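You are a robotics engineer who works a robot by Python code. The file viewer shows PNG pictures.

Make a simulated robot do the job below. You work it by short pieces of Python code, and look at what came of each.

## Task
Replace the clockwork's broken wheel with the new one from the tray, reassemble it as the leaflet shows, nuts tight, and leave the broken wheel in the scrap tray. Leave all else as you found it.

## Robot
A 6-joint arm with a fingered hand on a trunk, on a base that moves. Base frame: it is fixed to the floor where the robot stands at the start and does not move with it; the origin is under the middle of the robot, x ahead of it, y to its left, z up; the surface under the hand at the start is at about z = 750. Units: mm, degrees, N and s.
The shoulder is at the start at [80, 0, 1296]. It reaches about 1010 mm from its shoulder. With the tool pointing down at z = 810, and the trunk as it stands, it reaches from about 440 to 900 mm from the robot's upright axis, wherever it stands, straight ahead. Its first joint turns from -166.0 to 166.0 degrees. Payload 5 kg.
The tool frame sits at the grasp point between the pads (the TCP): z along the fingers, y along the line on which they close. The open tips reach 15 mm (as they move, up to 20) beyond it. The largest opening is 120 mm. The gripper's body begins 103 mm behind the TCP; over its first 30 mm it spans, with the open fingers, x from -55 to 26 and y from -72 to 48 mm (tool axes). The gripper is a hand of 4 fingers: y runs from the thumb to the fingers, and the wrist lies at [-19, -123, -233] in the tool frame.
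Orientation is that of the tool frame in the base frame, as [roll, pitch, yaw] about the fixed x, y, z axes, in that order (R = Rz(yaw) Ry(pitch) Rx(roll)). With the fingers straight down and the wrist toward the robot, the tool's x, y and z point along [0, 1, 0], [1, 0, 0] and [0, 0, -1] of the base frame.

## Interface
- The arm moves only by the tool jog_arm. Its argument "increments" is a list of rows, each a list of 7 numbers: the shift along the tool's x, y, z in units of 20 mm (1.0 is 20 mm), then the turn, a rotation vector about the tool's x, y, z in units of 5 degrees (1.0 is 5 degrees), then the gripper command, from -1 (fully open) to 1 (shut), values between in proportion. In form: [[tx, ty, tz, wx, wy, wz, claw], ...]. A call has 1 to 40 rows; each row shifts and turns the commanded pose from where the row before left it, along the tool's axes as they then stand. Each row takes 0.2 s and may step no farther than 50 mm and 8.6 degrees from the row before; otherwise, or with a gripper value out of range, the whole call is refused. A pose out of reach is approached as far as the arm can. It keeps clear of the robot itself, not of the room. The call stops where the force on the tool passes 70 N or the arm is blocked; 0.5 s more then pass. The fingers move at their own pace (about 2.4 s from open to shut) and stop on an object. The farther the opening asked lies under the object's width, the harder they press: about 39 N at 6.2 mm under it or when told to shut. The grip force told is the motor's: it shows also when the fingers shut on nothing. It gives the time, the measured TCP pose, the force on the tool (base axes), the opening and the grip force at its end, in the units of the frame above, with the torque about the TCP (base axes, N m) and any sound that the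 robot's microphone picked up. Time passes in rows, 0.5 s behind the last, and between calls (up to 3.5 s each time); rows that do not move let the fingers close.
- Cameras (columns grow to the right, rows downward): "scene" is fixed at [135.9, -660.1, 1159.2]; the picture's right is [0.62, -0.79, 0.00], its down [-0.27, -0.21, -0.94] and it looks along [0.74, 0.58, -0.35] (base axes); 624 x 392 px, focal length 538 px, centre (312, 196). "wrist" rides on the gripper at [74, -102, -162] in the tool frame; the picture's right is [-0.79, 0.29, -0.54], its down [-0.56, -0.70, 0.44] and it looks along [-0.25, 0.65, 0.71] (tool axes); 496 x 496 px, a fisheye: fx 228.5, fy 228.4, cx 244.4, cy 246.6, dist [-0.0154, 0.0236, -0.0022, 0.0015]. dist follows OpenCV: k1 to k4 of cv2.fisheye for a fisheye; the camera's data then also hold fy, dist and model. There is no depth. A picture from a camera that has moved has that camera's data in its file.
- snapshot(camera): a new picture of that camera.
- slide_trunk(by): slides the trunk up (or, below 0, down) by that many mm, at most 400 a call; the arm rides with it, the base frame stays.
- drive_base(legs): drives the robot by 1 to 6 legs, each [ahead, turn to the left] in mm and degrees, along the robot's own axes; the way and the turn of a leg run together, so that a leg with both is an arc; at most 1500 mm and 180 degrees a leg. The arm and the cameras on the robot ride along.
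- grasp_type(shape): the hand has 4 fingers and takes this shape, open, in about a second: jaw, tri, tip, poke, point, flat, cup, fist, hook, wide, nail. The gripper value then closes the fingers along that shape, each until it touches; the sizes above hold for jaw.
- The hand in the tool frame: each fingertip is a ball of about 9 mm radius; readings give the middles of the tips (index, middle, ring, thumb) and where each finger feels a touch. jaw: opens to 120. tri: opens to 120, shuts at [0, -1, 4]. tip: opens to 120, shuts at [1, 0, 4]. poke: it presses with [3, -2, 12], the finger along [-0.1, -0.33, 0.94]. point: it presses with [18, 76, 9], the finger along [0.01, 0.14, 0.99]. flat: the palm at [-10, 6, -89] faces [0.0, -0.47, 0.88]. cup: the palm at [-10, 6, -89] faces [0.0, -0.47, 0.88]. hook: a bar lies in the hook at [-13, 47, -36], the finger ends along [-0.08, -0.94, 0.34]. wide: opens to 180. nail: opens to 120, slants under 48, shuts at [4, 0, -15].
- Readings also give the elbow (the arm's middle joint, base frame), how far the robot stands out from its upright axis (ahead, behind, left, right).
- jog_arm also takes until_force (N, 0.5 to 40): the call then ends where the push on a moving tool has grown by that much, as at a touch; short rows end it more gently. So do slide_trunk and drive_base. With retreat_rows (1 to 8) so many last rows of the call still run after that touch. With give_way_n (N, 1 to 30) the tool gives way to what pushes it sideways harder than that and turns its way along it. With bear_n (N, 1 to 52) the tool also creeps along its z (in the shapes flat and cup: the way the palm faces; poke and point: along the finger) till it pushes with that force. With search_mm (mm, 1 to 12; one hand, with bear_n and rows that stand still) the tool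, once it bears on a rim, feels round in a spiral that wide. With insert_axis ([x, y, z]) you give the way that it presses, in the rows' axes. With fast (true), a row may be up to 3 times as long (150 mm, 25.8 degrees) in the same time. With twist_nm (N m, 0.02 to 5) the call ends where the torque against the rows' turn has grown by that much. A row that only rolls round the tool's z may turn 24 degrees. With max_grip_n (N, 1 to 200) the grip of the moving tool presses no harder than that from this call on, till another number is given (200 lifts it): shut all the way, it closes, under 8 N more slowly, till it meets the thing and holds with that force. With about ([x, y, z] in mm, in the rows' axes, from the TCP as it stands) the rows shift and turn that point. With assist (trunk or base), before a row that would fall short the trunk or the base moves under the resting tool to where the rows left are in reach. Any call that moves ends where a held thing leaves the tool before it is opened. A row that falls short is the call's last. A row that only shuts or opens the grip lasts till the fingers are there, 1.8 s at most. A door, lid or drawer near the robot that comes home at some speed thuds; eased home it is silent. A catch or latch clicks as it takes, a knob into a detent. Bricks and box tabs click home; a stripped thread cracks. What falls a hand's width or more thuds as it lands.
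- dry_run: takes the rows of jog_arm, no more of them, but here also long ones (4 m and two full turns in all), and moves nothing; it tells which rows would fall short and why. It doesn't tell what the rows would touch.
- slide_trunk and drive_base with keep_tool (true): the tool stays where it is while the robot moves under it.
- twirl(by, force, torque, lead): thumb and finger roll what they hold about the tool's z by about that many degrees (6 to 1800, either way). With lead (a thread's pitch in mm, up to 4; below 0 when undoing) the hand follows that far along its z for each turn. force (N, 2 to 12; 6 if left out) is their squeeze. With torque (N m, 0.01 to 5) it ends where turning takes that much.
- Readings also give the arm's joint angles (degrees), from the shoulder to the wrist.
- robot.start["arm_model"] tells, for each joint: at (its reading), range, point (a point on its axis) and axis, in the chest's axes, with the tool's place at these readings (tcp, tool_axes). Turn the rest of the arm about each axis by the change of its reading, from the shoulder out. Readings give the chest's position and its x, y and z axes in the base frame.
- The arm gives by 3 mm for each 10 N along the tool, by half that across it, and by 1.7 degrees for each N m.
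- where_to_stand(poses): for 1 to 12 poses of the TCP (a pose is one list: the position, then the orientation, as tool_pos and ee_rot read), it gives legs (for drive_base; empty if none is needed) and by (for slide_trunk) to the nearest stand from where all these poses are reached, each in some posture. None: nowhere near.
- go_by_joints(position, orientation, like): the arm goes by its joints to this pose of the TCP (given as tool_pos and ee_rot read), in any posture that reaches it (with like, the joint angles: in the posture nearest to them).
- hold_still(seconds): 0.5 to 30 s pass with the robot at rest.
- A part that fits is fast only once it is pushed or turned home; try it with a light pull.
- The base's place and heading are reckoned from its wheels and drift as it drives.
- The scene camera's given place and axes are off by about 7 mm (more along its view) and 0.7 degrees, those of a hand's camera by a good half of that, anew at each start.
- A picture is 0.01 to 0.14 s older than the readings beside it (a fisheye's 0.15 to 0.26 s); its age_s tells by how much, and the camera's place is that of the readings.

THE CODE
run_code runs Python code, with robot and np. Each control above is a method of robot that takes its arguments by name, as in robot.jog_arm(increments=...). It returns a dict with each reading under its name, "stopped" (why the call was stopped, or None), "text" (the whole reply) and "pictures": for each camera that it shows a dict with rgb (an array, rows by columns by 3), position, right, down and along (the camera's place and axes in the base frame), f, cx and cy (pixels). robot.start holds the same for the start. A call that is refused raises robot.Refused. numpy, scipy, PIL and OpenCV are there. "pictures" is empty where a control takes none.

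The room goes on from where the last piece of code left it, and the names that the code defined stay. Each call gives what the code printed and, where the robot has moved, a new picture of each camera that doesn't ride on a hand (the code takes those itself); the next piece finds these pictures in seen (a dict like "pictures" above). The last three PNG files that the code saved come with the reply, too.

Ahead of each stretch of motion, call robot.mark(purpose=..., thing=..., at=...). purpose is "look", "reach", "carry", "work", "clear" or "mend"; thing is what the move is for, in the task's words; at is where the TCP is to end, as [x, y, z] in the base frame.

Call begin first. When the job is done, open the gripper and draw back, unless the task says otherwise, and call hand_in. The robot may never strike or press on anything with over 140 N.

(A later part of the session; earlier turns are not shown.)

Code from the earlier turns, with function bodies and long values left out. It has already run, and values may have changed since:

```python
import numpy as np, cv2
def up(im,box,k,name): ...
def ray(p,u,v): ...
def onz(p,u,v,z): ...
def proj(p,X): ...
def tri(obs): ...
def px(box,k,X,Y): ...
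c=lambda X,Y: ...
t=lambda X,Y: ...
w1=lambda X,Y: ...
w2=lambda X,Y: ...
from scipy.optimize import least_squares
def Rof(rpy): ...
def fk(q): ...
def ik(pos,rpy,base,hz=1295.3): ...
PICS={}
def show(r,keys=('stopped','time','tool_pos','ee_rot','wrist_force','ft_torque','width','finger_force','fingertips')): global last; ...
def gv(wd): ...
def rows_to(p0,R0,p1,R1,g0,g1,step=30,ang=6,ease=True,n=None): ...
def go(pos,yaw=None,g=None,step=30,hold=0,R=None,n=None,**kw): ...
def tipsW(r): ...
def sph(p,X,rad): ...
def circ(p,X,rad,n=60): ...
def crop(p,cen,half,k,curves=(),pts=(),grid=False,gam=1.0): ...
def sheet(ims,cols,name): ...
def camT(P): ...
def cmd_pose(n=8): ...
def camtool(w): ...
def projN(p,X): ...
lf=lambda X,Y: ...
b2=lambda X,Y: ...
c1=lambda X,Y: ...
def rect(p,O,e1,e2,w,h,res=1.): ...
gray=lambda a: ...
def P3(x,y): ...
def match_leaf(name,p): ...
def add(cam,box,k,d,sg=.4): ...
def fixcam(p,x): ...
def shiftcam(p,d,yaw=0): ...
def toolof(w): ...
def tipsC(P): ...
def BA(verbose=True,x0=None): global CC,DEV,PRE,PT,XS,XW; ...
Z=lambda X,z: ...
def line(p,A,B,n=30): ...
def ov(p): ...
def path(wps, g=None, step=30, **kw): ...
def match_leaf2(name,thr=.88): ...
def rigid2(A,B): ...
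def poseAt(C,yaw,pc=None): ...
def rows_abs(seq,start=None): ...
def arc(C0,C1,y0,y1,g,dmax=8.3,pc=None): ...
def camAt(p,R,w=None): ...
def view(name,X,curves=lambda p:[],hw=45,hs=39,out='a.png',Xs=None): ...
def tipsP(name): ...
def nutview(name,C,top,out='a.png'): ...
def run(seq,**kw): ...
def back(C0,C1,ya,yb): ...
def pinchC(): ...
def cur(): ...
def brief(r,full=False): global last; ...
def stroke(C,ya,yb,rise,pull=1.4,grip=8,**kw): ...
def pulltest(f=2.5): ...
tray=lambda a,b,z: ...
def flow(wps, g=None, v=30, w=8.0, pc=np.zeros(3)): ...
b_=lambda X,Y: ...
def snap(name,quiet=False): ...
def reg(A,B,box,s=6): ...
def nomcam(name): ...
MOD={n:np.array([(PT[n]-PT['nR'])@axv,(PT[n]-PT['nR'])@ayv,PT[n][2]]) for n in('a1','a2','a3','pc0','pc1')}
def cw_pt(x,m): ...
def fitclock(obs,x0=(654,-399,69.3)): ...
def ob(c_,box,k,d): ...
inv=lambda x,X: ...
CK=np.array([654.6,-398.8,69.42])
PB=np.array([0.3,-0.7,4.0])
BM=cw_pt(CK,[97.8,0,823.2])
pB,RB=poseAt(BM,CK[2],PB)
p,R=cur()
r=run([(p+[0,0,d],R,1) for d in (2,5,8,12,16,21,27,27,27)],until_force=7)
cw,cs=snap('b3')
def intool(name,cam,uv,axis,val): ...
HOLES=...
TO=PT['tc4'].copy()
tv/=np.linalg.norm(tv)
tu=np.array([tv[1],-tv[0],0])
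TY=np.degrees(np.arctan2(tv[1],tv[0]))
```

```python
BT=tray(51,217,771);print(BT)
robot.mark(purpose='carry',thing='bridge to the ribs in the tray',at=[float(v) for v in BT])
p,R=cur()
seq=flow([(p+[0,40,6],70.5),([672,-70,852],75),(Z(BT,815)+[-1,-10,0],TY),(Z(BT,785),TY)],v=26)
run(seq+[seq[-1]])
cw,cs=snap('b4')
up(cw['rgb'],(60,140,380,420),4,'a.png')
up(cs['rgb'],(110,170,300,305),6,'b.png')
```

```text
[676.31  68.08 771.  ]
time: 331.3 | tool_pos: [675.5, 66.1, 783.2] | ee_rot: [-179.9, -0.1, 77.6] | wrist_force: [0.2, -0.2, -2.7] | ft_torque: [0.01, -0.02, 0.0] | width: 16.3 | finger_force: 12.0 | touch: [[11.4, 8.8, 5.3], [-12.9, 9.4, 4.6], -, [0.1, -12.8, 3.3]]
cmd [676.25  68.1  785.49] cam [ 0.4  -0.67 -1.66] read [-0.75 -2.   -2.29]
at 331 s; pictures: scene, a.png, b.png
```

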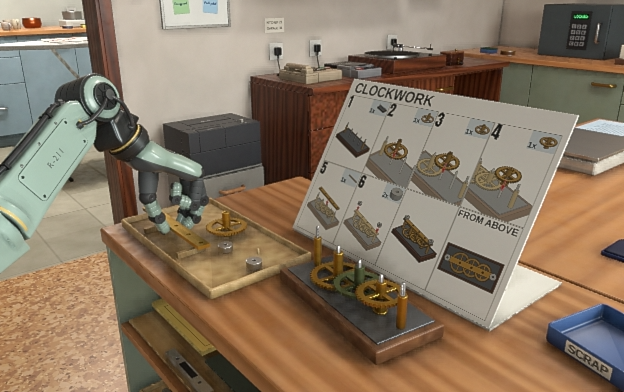

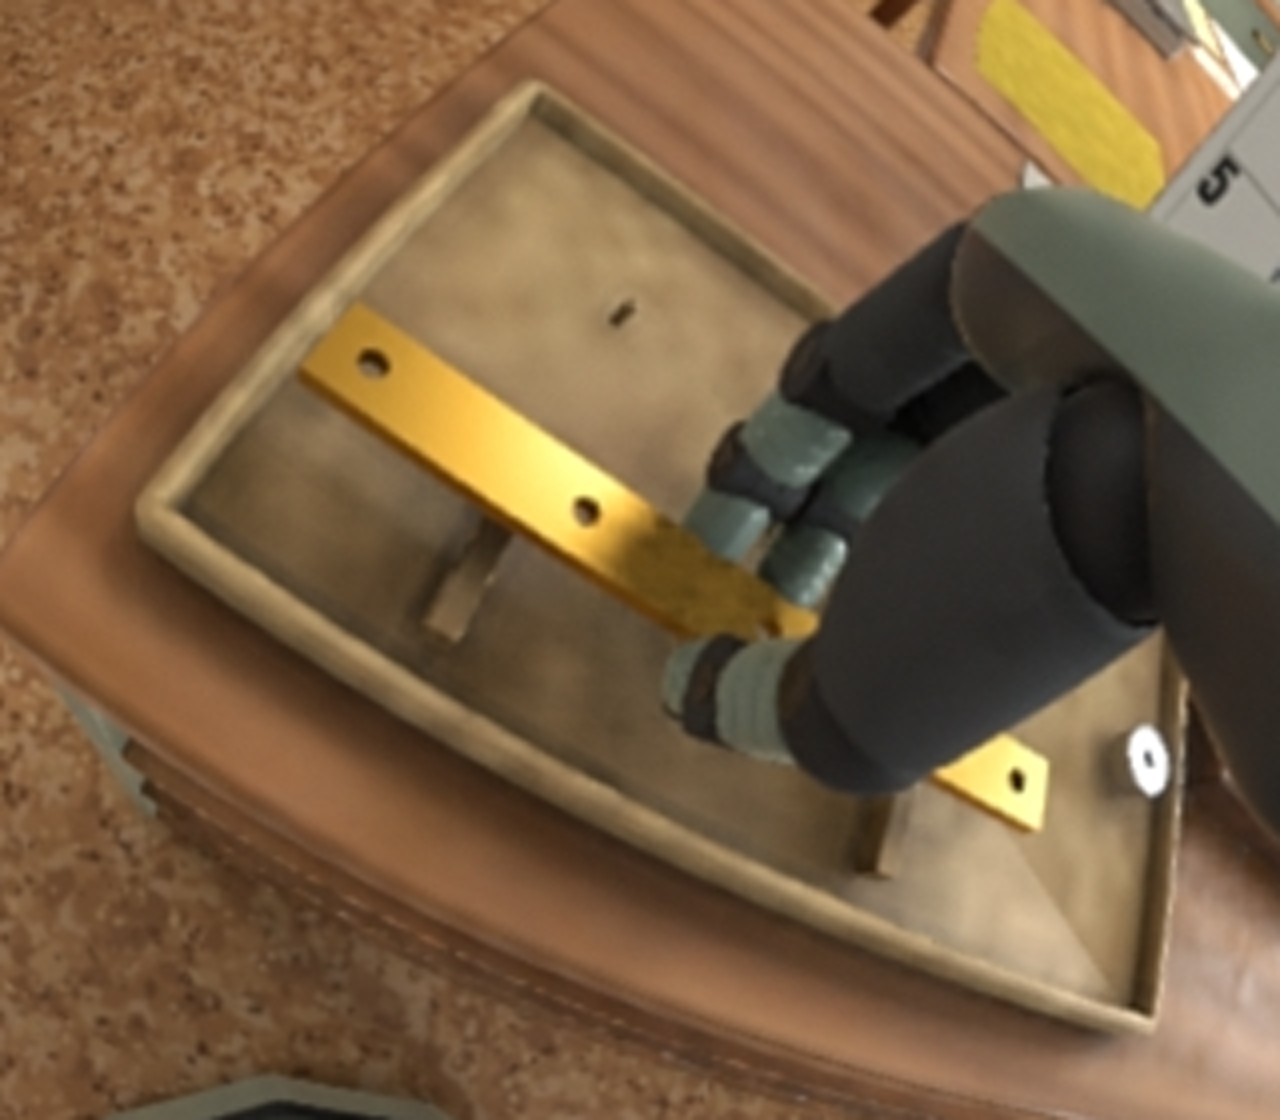

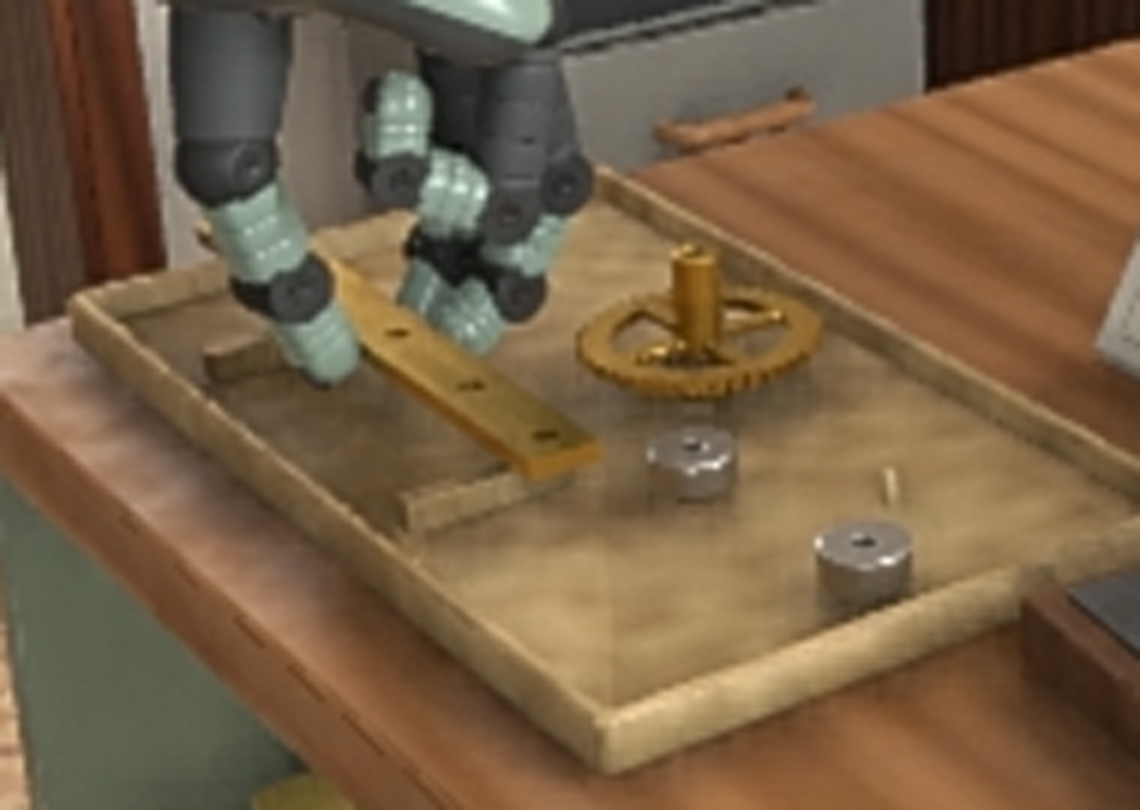

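```python
p,R=cur();q=p-2*tv
r=run([(Z(q,z),R,1) for z in (781,777,774,772,770,768,766,764)],until_force=3.5)
cw,cs=snap('b5')
view('b5',Z(q,767),lambda p:[],hw=105,hs=52)
```

```text
time: 333.0 | tool_pos: [677.4, 66.0, 773.4] | ee_rot: [180.0, -0.1, 77.7] | wrist_force: [-0.6, 0.2, -0.4] | ft_torque: [0.0, 0.0, 0.02] | width: 16.6 | finger_force: 11.7 | touch: [[11.1, 8.7, 5.0], [-12.3, 9.4, 5.7], -, [0.4, -13.4, 2.1]] | stopped in row 6: the force on the tool changed by as much as was asked; the commanded pose now lies on the row's line, as far along as the tool got
cmd [675.77  66.57 772.71] cam [1.47 0.22 0.91] read [ 1.63 -0.57  0.69]
at 333 s; pictures: scene, a.png
```

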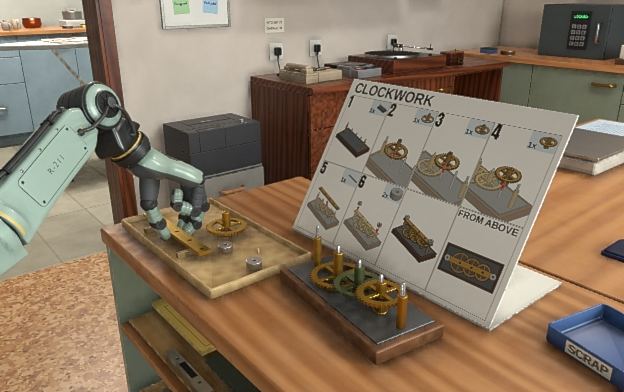

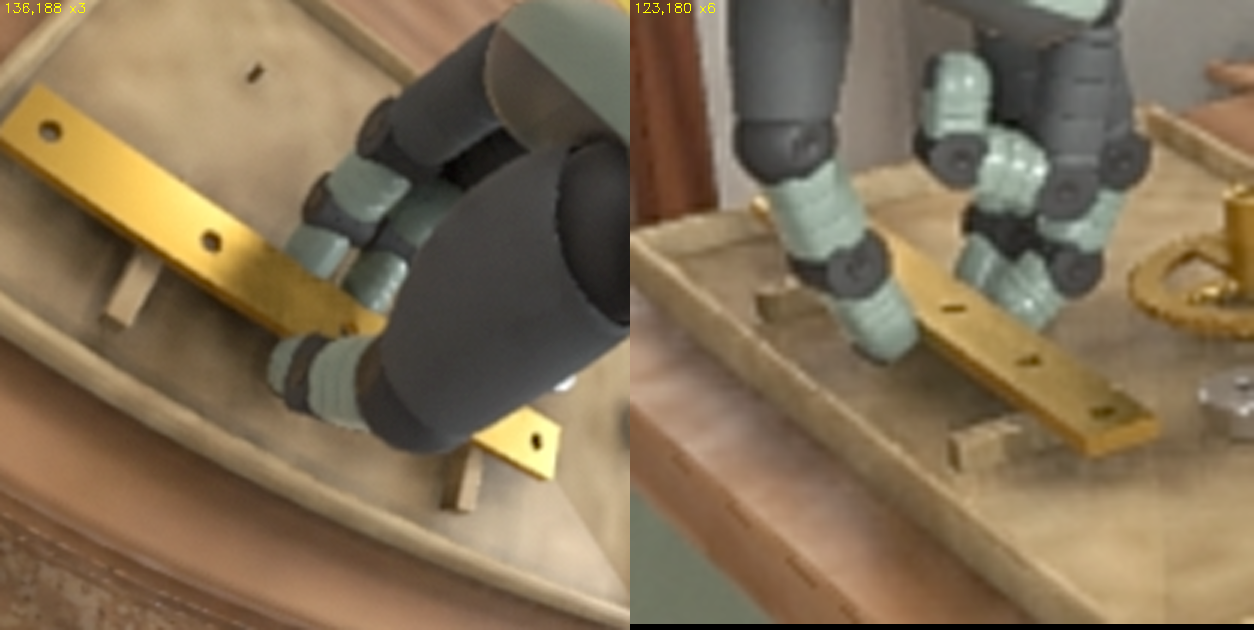

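```python
p,R=cur();BTRAY=(p.copy(),R.copy())
robot.mark(purpose='clear',thing='bridge, left on the ribs',at=[float(v) for v in p+[0,0,30]])
GT=gv(31)
run([(p,R,GT),(p,R,GT),(p+[0,0,6],R,GT),(p+[0,0,18],R,GT),(p+[0,-3,34],R,GT)])
snap('b6')
A3=cw_pt(CK,MOD['a3']);PH=np.array([0.2,1.0,4.5])
robot.mark(purpose='reach',thing='right wheel, by its hub',at=[float(v) for v in poseAt(Z(A3,812.5),CK[2],PH)[0]])
seq=flow([([672,-20,845],76),([668,-230,862],71),(Z(A3,858)+[0,14,0],CK[2]),(Z(A3,842),CK[2])],pc=PH,v=30)
run(seq+[seq[-1]]*2);brief(last,True)
cw,cs=snap('w0')
up(cw['rgb'],(110,170,330,400),5,'a.png')
up(cs['rgb'],(110,185,300,305),6,'b.png')
```

```text
time: 335.3 | tool_pos: [676.2, 65.6, 808.1] | ee_rot: [180.0, -0.2, 77.7] | wrist_force: [0.0, -0.6, 0.5] | ft_torque: [-0.02, 0.02, -0.04] | width: 31.2 | finger_force: 0.1
cmd [675.31  63.42 806.59] cam [0.61 0.77 1.81] read [0.89 2.18 1.51]
time: 339.2 | tool_pos: [669.4, -359.8, 845.9] | ee_rot: [179.9, -0.2, 69.4] | wrist_force: [-0.1, 0.3, 0.1] | mean force: [0.2, -0.14, -0.03] | ft_torque: [0.0, 0.03, 0.01] | width: 31.2 | finger_force: 0.1
time: 339.2 | tool_pos: [669.4, -359.8, 845.9] | ee_rot: [179.9, -0.2, 69.4] | wrist_force: [-0.1, 0.3, 0.1] | mean force: [0.2, -0.14, -0.03] | ft_torque: [0.0, 0.03, 0.01] | width: 31.2 | finger_force: 0.1 | fingertips: [[10.9, 25.1, 4.6], [-11.9, 24.3, 4.7], [-32.8, -7.6, -65.3], [0.1, -25.3, 2.4]]
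cmd [ 668.14 -359.47  847.1 ] cam [ 0.04  0.01 -1.59] read [ 1.26 -0.33 -1.2 ]
at 339 s; pictures: scene, a.png, b.png
```

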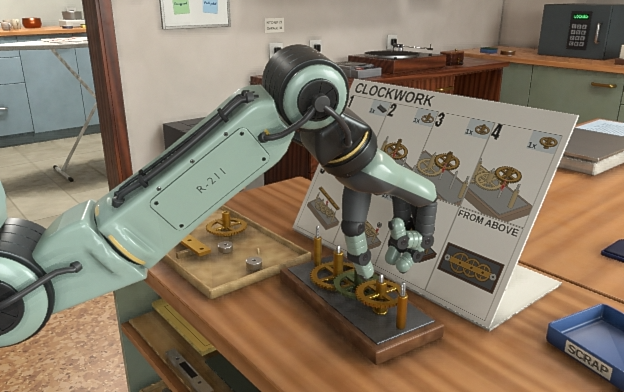

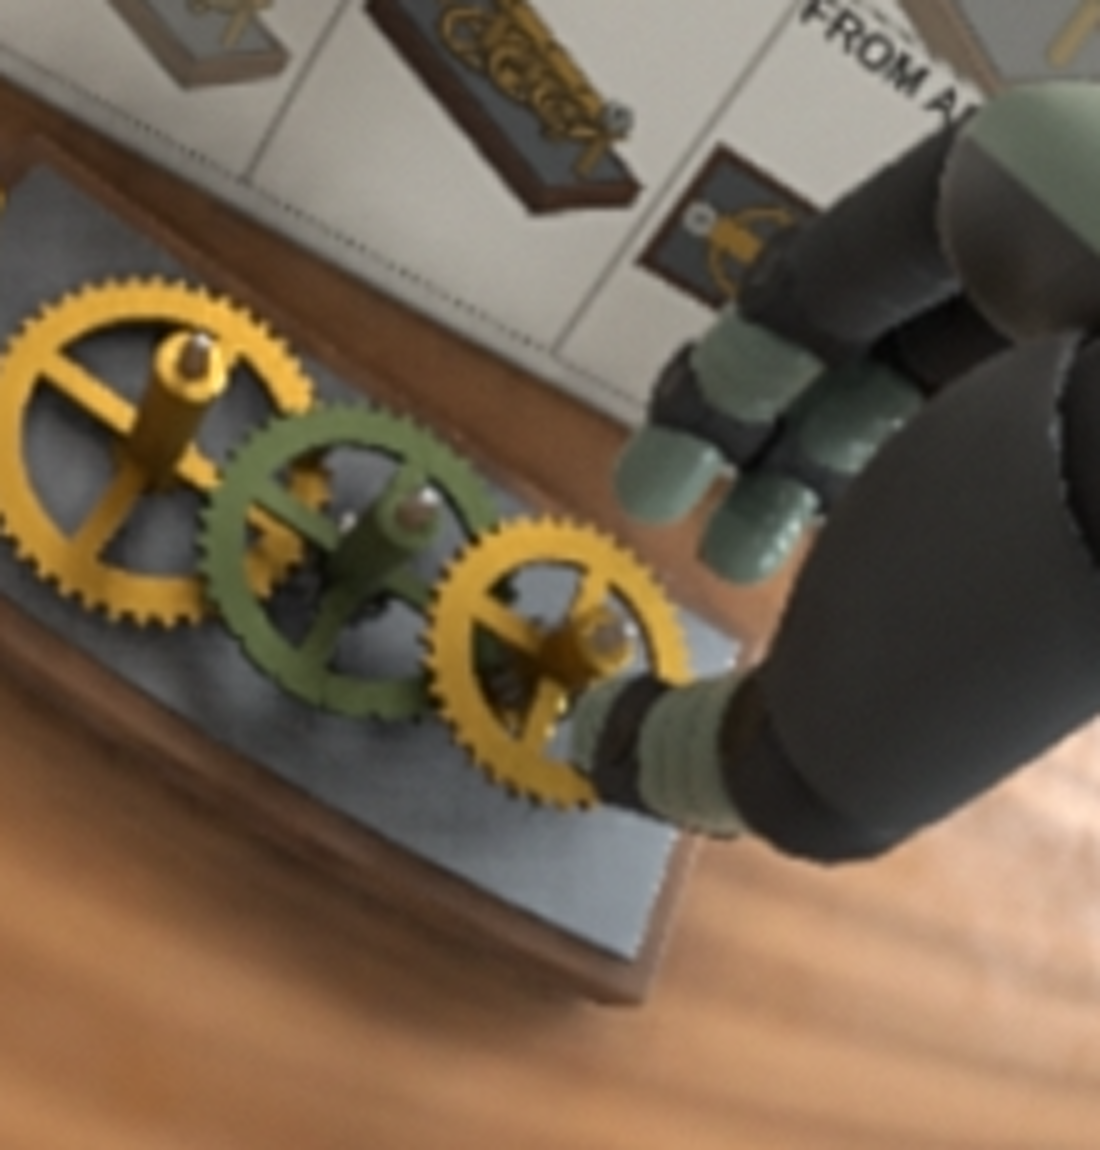

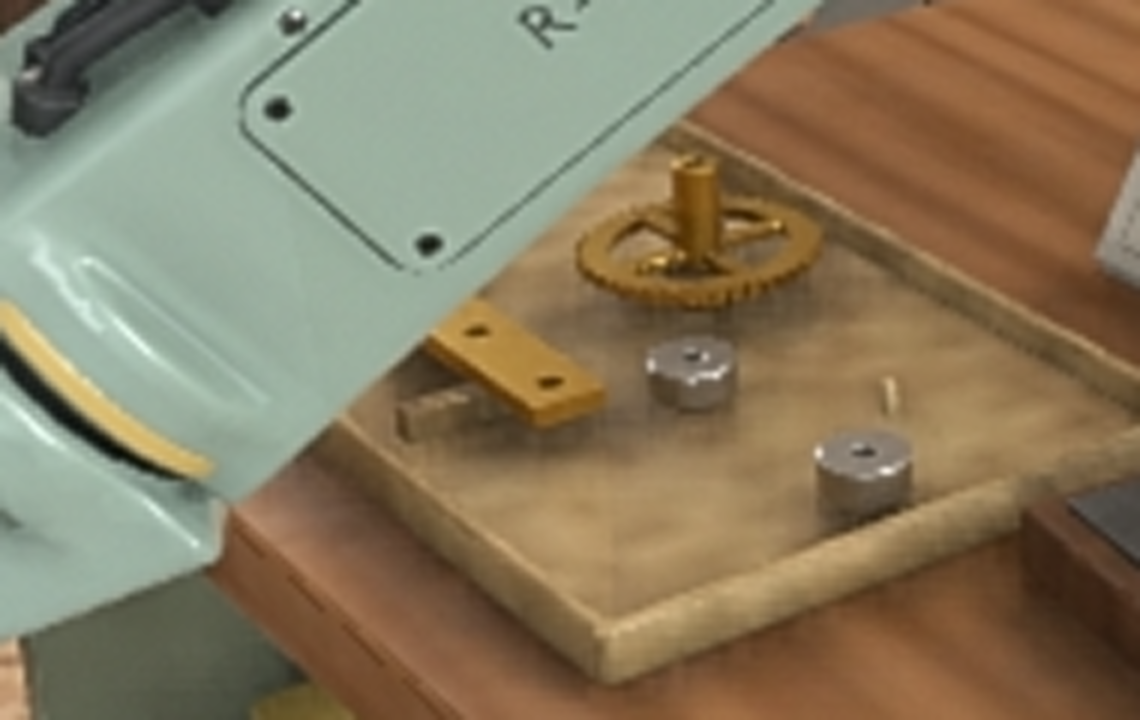

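```python
for i in '123': MOD['h'+i]=np.array([MOD['a'+i][0],0,817.7])
CKw=fitclock(ob(cw,(110,170),5,dict(h1=(191,367),h2=(410,515),h3=(602,641),pc1=(631,958))))
print(cw_pt(CKw,MOD['h3']),A3)
A3=(cw_pt(CKw,MOD['h3'])+A3)/2
p3,R3=poseAt(Z(A3,813.0),CK[2],PH)
run([(Z(p3,z),R3,gv(24)) for z in (838,830,824,820,p3[2],p3[2])],until_force=3)
assert last['stopped'] is None
r=run([(p3,R3,1)]*4,max_grip_n=8);brief(r,True)
cw,cs=snap('w1')
view('w1',Z(A3,812),lambda p:[circ(p,Z(A3,817.7),6.2,20)],hw=45,hs=39)
```

```text
clock [ 654.59 -399.12   68.74] res {'h1w': array([ 0.4, -0.2]), 'h2w': array([-0.5,  0.2]), 'h3w': array([-0.3,  0.1]), 'pc1w': array([ 0.4, -0.1])}
[ 669.72 -360.26  817.7 ] [ 669.26 -359.77  826.86]
time: 340.9 | tool_pos: [667.3, -359.7, 817.7] | ee_rot: [179.9, -0.2, 69.3] | wrist_force: [-0.3, 0.4, 1.7] | ft_torque: [0.03, 0.02, -0.03] | width: 23.8 | finger_force: 0.1 | touch: [-, -, -, [4.9, -25.7, 16.3]]
time: 342.2 | tool_pos: [667.2, -359.4, 817.4] | ee_rot: [180.0, -0.2, 69.3] | wrist_force: [-1.4, 0.3, 1.5] | mean force: [-0.54, 0.45, 2.23] | ft_torque: [0.04, 0.05, 0.04] | width: 4.4 | finger_force: 5.8 | touch: [[5.5, 6.1, 5.3], [-5.1, 6.0, 5.5], -, [0.9, -11.6, 8.5]]
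time: 342.2 | tool_pos: [667.2, -359.4, 817.4] | ee_rot: [180.0, -0.2, 69.3] | wrist_force: [-1.4, 0.3, 1.5] | mean force: [-0.54, 0.45, 2.23] | ft_torque: [0.04, 0.05, 0.04] | width: 4.4 | finger_force: 5.8 | fingertips: [[11.8, 9.5, 4.9], [-12.4, 11.5, 3.7], [-32.7, -8.1, -66.5], [-0.1, -14.8, 3.8]] | touch: [[5.5, 6.1, 5.3], [-5.1, 6.0, 5.5], -, [0.9, -11.6, 8.5]]
cmd [ 668.74 -359.17  816.8 ] cam [-0.98  0.01  1.39] read [-1.54 -0.23  0.6 ]
at 342 s; pictures: scene, a.png
```

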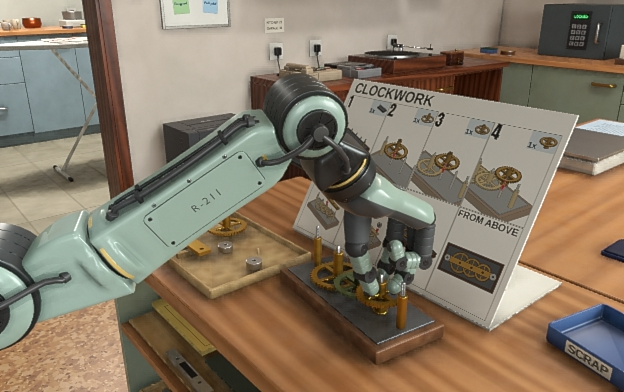

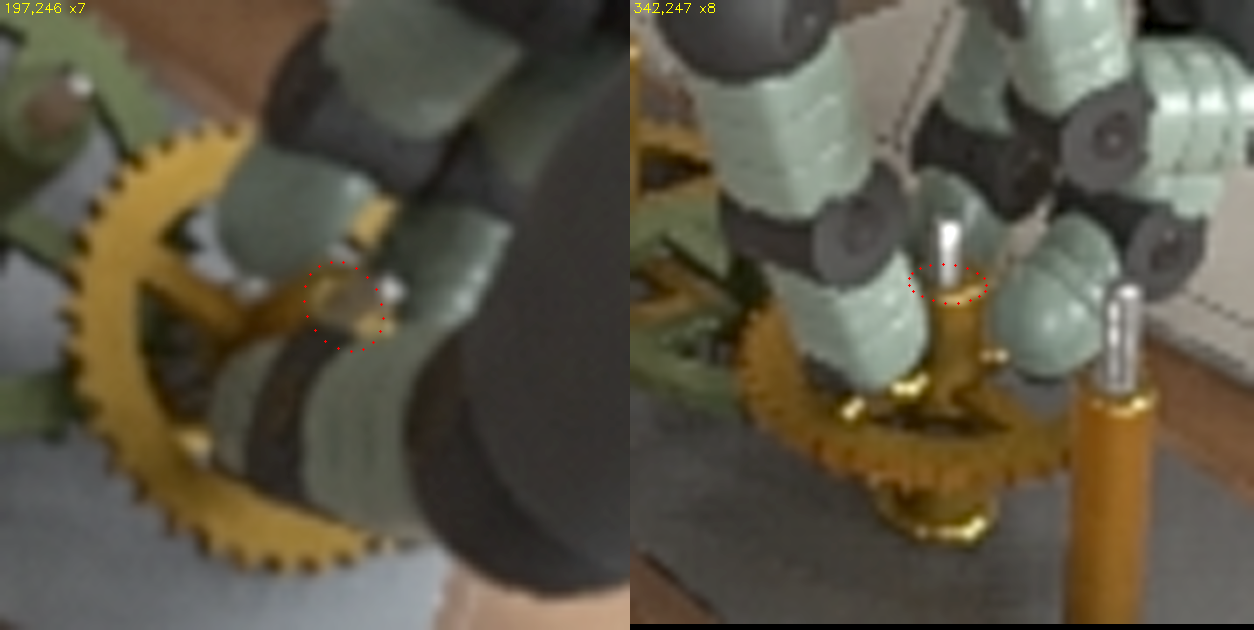

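```python
p,R=cur();W3REF=(p.copy(),R.copy())
PEG=PT['pegNt'].copy()
robot.mark(purpose='carry',thing='right wheel to a peg in the tray',at=[float(PEG[0]),float(PEG[1]),800.])
r=run([(p+[0,0,d],R,1) for d in (2,4,7,11,16,21,26,31,36,41,46,51,56,61,66,66,66)],until_force=5);brief(r,True)
cw,cs=snap('w2')
view('w2',Z(A3,860),lambda p:[circ(p,Z(A3,817.7+66),6.2,20),circ(p,Z(A3,802+66),32,40)],hw=52,hs=52)
```

```text
time: 345.7 | tool_pos: [668.5, -359.6, 883.6] | ee_rot: [179.9, -0.2, 69.3] | wrist_force: [0.5, -0.2, -1.8] | mean force: [-0.26, -0.06, -0.43] | ft_torque: [0.01, 0.02, 0.01] | width: 2.1 | finger_force: 7.9 | touch: [[5.0, 8.3, 4.3], [-5.2, 7.2, 4.7], -, [0.3, -5.4, 4.2]]
time: 345.7 | tool_pos: [668.5, -359.6, 883.6] | ee_rot: [179.9, -0.2, 69.3] | wrist_force: [0.5, -0.2, -1.8] | mean force: [-0.26, -0.06, -0.43] | ft_torque: [0.01, 0.02, 0.01] | width: 2.1 | finger_force: 7.9 | fingertips: [[11.4, 11.2, 4.9], [-11.2, 8.6, 5.0], [-32.2, -5.5, -76.7], [1.1, -12.2, 3.9]] | touch: [[5.0, 8.3, 4.3], [-5.2, 7.2, 4.7], -, [0.3, -5.4, 4.2]]
cmd [ 668.58 -359.99  883.34] cam [ 0.53 -0.41 -0.1 ] read [-0.08  0.39  0.26]
at 346 s; pictures: scene, a.png
```

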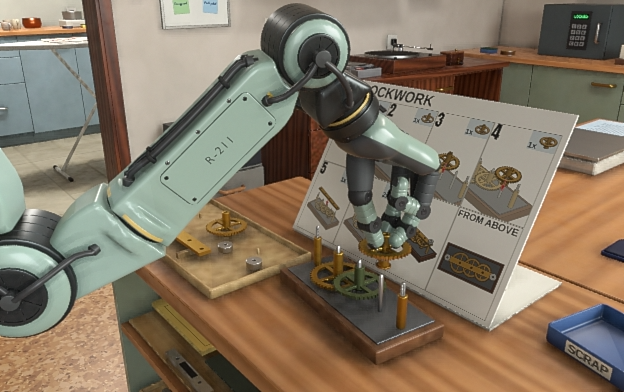

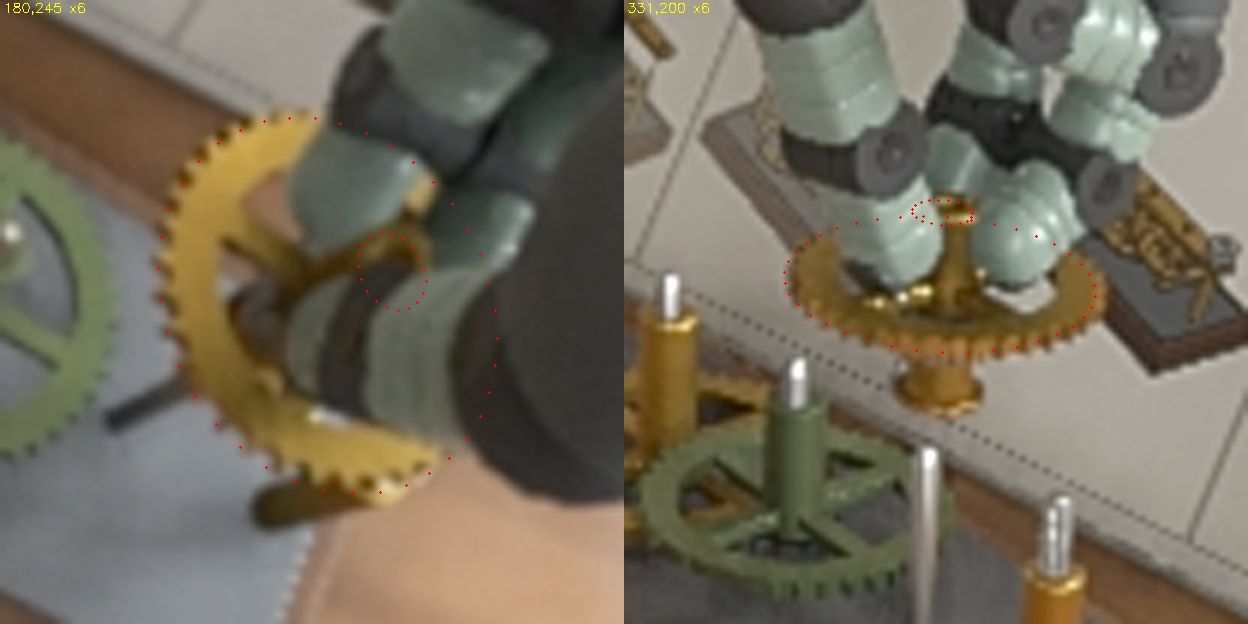

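```python
def circ3(p,C,n,rad,N=60):
    n=np.array(n,float);n/=np.linalg.norm(n);e1=np.cross(n,[0,1,0]);e1/=np.linalg.norm(e1);e2=np.cross(n,e1);a=np.linspace(0,2*np.pi,N,endpoint=False)
    return projN(p,np.array(C)+rad*(np.cos(a)[:,None]*e1+np.sin(a)[:,None]*e2))
P=PICS['w0'];A3w=cw_pt(CKw,MOD['h3']);A2w=cw_pt(CKw,MOD['h2'])
def rectz(p,C,half,res=.125):
    return rect(p,np.array(C)+[half,half,0],np.array([0,-1.,0]),np.array([-1.,0,0]),2*half,2*half,res)
def rings(A,half,rs,res=.125):
    A=A.copy()
    for r_ in rs:
        for a in np.linspace(0,2*np.pi,72,endpoint=False): cv2.circle(A,(int(round((half+r_*np.cos(a))/res)),int(round((half+r_*np.sin(a))/res))),1,(255,0,0),-1)
    return A
sheet([rings(rectz(P['cw'],Z(A3w,802),40),40,(24,33)),rings(rectz(P['cw'],Z(A2w,793),40),40,(27,36.5))],2,'a.png')
cs=PICS['w2']['cs'];cw=PICS['w2']['cw']
up(cs['rgb'],(350,222,420,302),14,'b.png')
up(cw['rgb'],(195,255,270,335),14,'c.png')
```

```text
at 346 s; pictures: a.png, b.png, c.png
```

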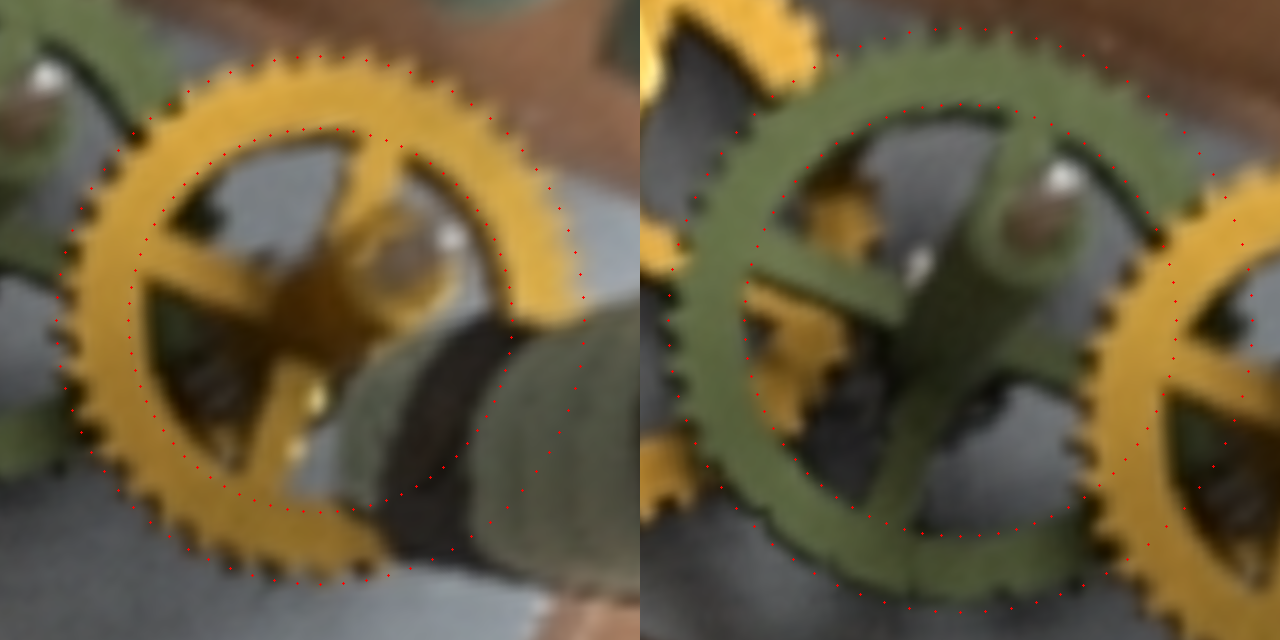

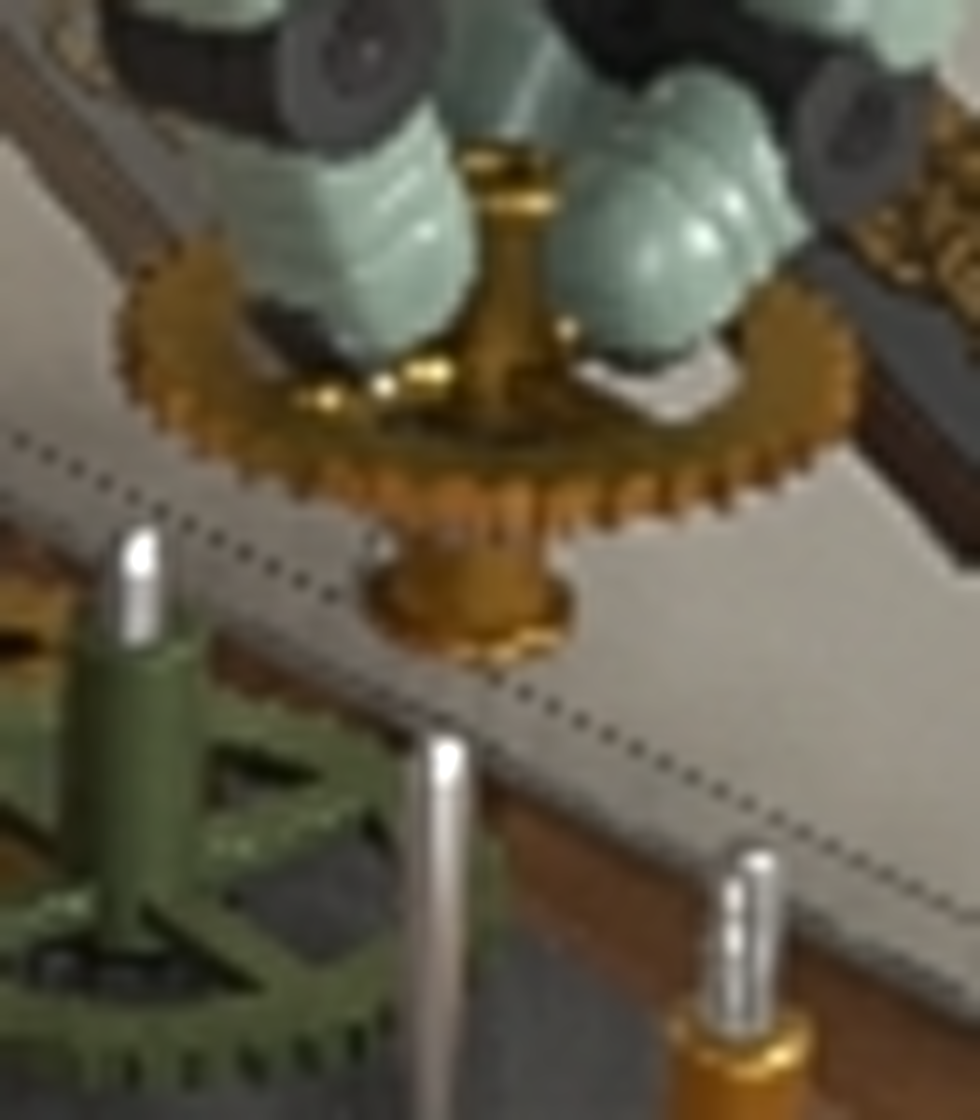

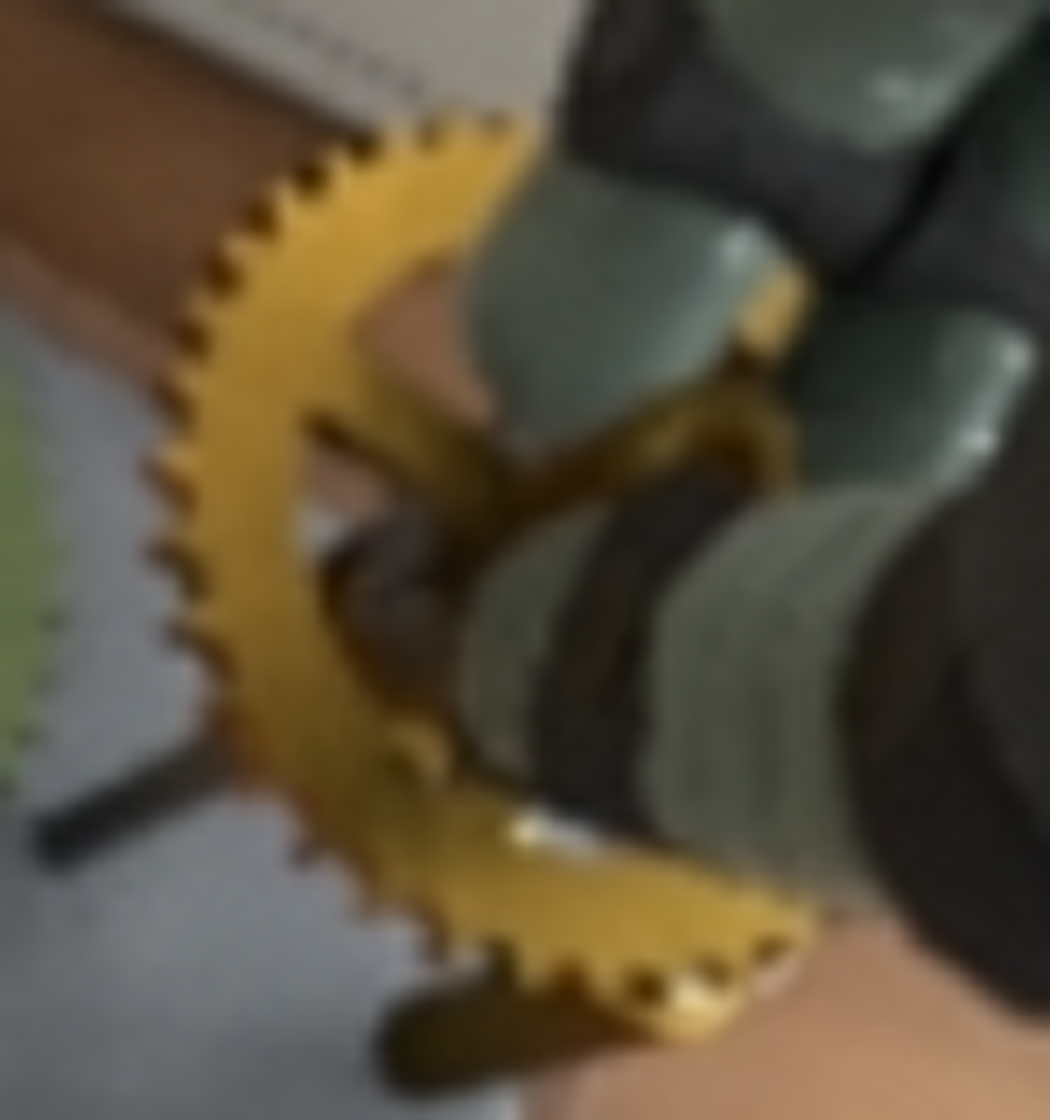

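```python
def fitwheel(name,C0,pts,rims,hubz,footz=-43.4):
    # pts: (cam,height above the wheel's face,uv,sigma); rims: (cam,radius,[uv])
    def un(x): 
        n=np.array([x[3],x[4],1.]);return x[:3],n/np.linalg.norm(n)
    def f(x):
        C,n=un(x);r=[x[3:5]/.08]
        for c_,h,uv,sg in pts: r.append((proj(c_,C+h*n)-uv)/sg)
        for c_,rad,uvs in rims:
            for uv in uvs:
                o,d=ray(c_,*uv);X=o+d*((C-o)@n)/(d@n);r.append([(np.linalg.norm(X-C)-rad)/.5])
        return np.concatenate(r)
    s=least_squares(f,np.r_[C0,0,0],loss='soft_l1');C,n=un(s.x);P=PICS[name]
    foot=C+(hubz+footz)*n;J=s.jac;cov=np.linalg.inv(J.T@J);h=hubz+footz
    Gm=np.array([[1,0,0,h,0],[0,1,0,0,h]]);sd=np.sqrt(np.diag(Gm@cov@Gm.T))
    print('face',C,'n',n,'foot',foot,'+-',sd,'res',s.fun.round(1))
    ft=P['R'].T@(foot-P['p']);nt=P['R'].T@n;print('tool: foot',ft,'face',P['R'].T@(C-P['p']),'n',nt,'tilt',np.degrees(np.arccos(n[2])).round(1));return ft,nt,C,n
sb=lambda X,Y:np.array(px((350,222),14,X,Y));wb=lambda X,Y:np.array(px((195,255),14,X,Y))
FT,NT,C,n=fitwheel('w2',Z(A3,868),[(cs,15.6,sb(509,178),.4),(cs,-25.5,sb(469,608),np.array([.3,.7])),(cs,0,sb(489,350),np.array([.3,.6])),(cw,15.6,wb(712,470),1.)],
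  [(cw,22.7,[wb(*q) for q in ((297,500),(350,325),(400,275),(315,610),(365,705),(520,845),(600,860))]),(cw,32.5,[wb(*q) for q in ((160,460),(222,243),(330,150),(470,116),(600,1000),(750,985))])],15.6)
view('w2',C,lambda p:[circ3(p,C,n,32.5),circ3(p,C,n,22.7),circ3(p,C+15.6*n,n,6.2,16),circ3(p,C-27.8*n,n,9.3,20)],hw=45,hs=39)
```

```text
face [ 671.01 -360.76  867.62] n [ 0.01 -0.    1.  ] foot [ 670.65 -360.72  839.82] +- [0.7  0.53] res [ 0.2 -0.  -2.7  1.9  0.  -0.3 -1.1 -0.2 -0.1  0.2 -0.1 -0.1  0.2  0.2
 -0.1  1.3  0.5  0.3  1.2  0.7  0.1  0.4  1. ]
tool: foot [-0.17  2.08 43.6 ] face [ 0.   2.5 15.8] n [ 0.01  0.01 -1.  ] tilt 0.7
at 346 s; pictures: a.png
```

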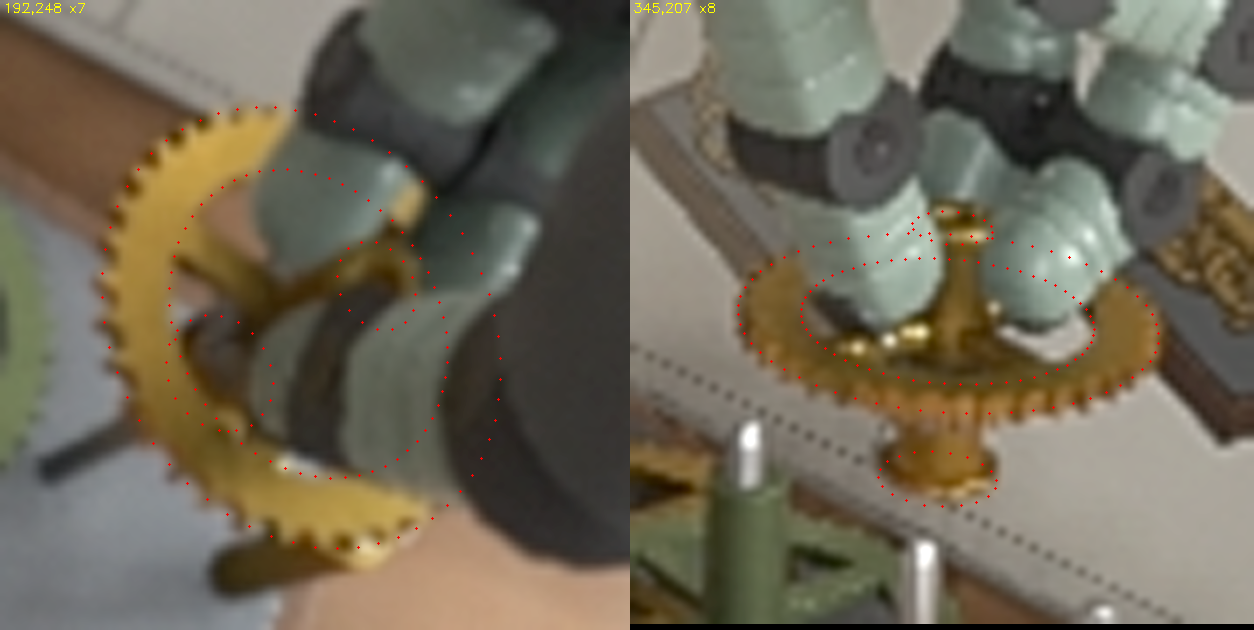

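```python
p,R=cur();F0=p+R@FT
seq=flow([(F0+[0,14,13],70),([682,-230,860],73),(Z(PEG,825)+[-4,-14,0],TY),(Z(PEG,790),TY),(Z(PEG,770.5),TY)],pc=FT,v=27)
run(seq+[seq[-1]]*2)
cw,cs=snap('w3');P=PICS['w3'];F=P['p']+P['R']@FT;n=P['R']@NT;C=F+27.8*n;print(F)
view('w3',F+[0,0,14],lambda p:[circ3(p,C,n,32.5),circ3(p,C,n,22.7),circ3(p,F,n,9.3,20),line(p,Z(PEG,756),PEG,6)],hw=45,hs=31)
```

```text
time: 349.2 | tool_pos: [717.6, -89.9, 813.1] | ee_rot: [179.8, -0.2, 77.5] | wrist_force: [0.3, -0.2, -1.4] | mean force: [0.34, 0.23, -1.01] | ft_torque: [0.0, 0.01, 0.01] | width: 2.1 | finger_force: 8.6 | touch: [[4.7, 7.6, 4.6], [-5.1, 6.4, 4.8], -, [1.7, -3.8, 3.5]]
cmd [717.61 -91.77 814.46] cam [-0.57  1.86 -0.32] read [-0.01  1.87 -1.36]
[719.64 -91.44 770.37]
at 349 s; pictures: scene, a.png
```

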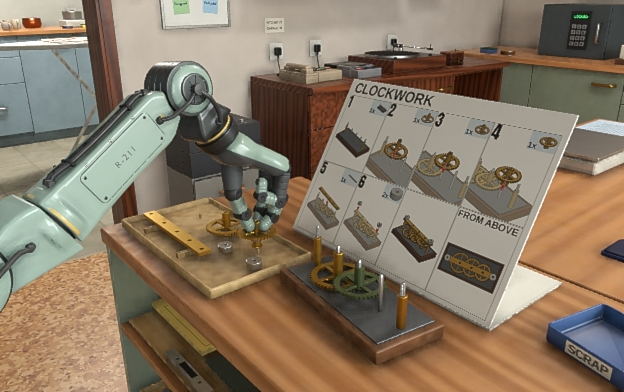

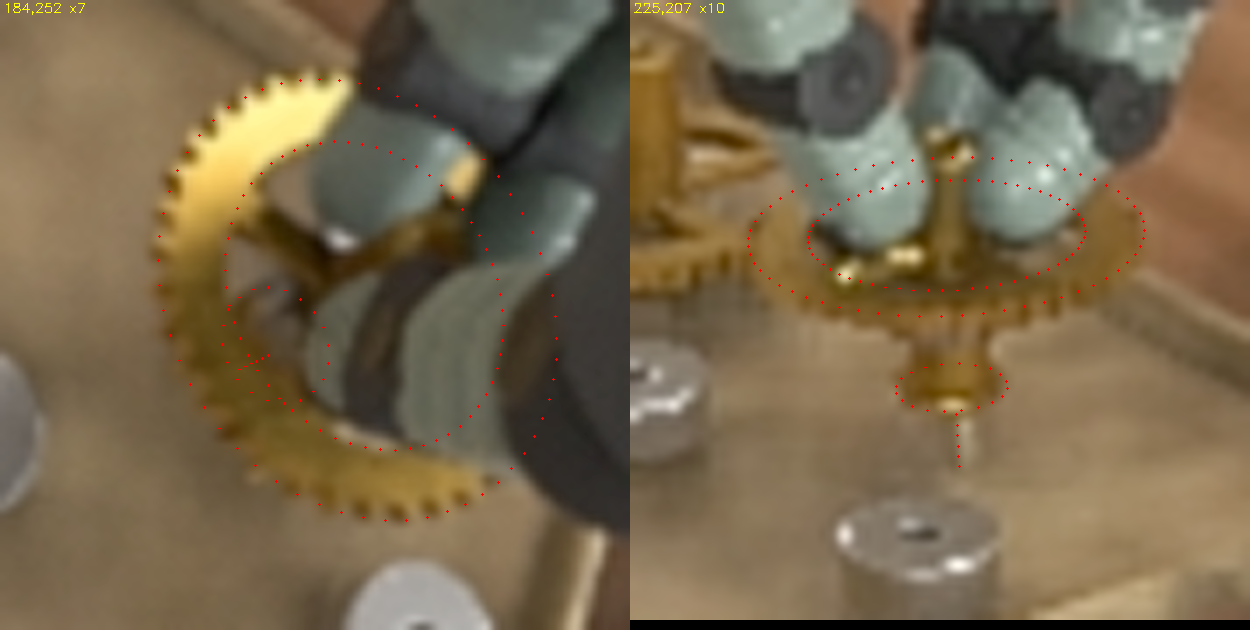

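```python
p,R=cur();q=p+[0.1,-1.0,0]
r=run([(q-[0,0,d],R,1) for d in (1,3,5,7,9,11,13,15,17,19)],until_force=2.5)
cw,cs=snap('w4');P=PICS['w4'];F=P['p']+P['R']@FT;n=P['R']@NT;C=F+27.8*n;print(F)
view('w4',F+[0,0,14],lambda p:[circ3(p,C,n,32.5),circ3(p,F,n,9.3,20)],hw=45,hs=31)
```

```text
time: 351.8 | tool_pos: [716.8, -92.6, 798.7] | ee_rot: [179.8, -0.2, 77.5] | wrist_force: [-0.5, -0.1, -0.4] | ft_torque: [-0.03, -0.01, 0.03] | width: 2.1 | finger_force: 8.3 | touch: [[5.1, 8.0, 4.7], [-5.1, 6.5, 4.8], -, [1.2, -4.9, 4.0]] | stopped in row 10: the force on the tool changed by as much as was asked; the commanded pose now lies on the row's line, as far along as the tool got
cmd [717.83 -92.71 799.34] cam [0.39 2.26 1.12] read [-1.03  0.11 -0.64]
[719.67 -92.91 755.67]
at 352 s; pictures: scene, a.png
```

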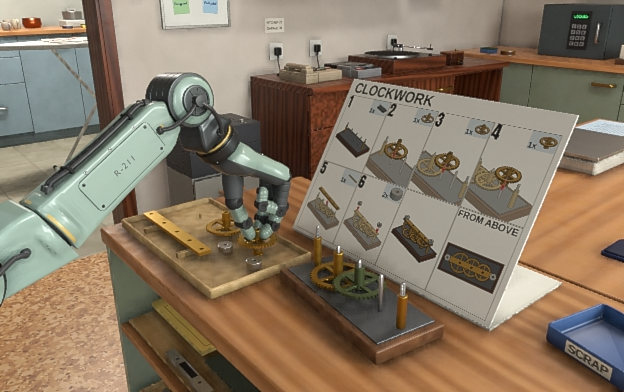

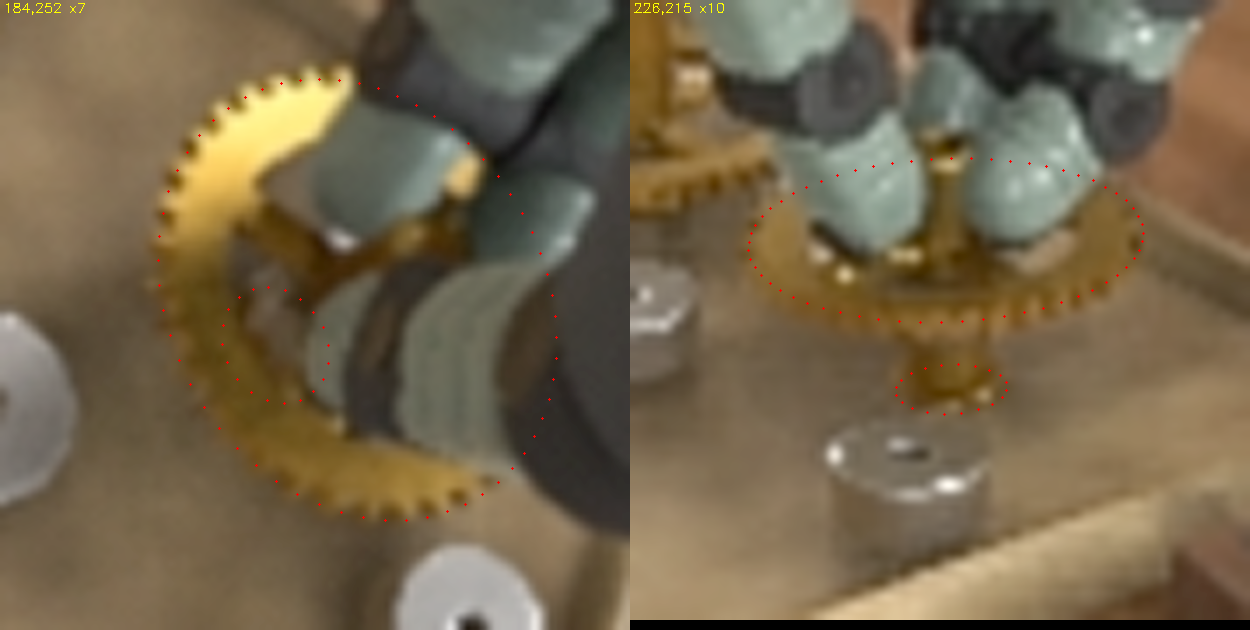

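```python
p,R=cur();W3TRAY=(p.copy(),R.copy())
robot.mark(purpose='clear',thing='right wheel, left on its peg',at=[float(v) for v in p+[0,0,30]])
GH=gv(24)
run([(p+[0,0,.5],R,gv(12)),(p+[0,0,2],R,GH),(p+[0,0,8],R,GH),(p+[0,0,20],R,GH),(p+[0,-3,36],R,GH)])
CK=np.array([654.6,-398.9,69.2]);A2=cw_pt(CK,MOD['h2']);PH=np.array([0.1,2.2,4.5])
robot.mark(purpose='reach',thing='broken wheel, by its hub',at=[float(v) for v in poseAt(Z(A2,810),CK[2],PH)[0]])
seq=flow([([708,-150,858],75),(Z(A2,858)+[2,18,0],CK[2]),(Z(A2,842),CK[2])],pc=PH,v=28)
run(seq+[seq[-1]]*2)
cw,cs=snap('g0')
up(cw['rgb'],(110,170,330,400),5,'a.png')
up(cs['rgb'],(180,190,330,305),7,'b.png')
```

```text
time: 353.6 | tool_pos: [719.2, -93.9, 835.4] | ee_rot: [179.7, -0.2, 77.5] | wrist_force: [0.3, 0.7, -0.1] | ft_torque: [-0.02, 0.01, -0.03] | width: 24.1 | finger_force: 0.0
time: 356.3 | tool_pos: [682.2, -316.0, 846.6] | ee_rot: [-179.9, -0.1, 69.3] | wrist_force: [0.1, 0.8, -0.9] | mean force: [0.0, -0.37, -0.11] | ft_torque: [-0.02, 0.0, -0.02] | width: 24.1 | finger_force: 0.1
cmd [ 683.76 -315.28  846.49] cam [-1.61 -0.32 -0.9 ] read [-1.56 -0.72  0.11]
at 356 s; pictures: scene, a.png, b.png
```

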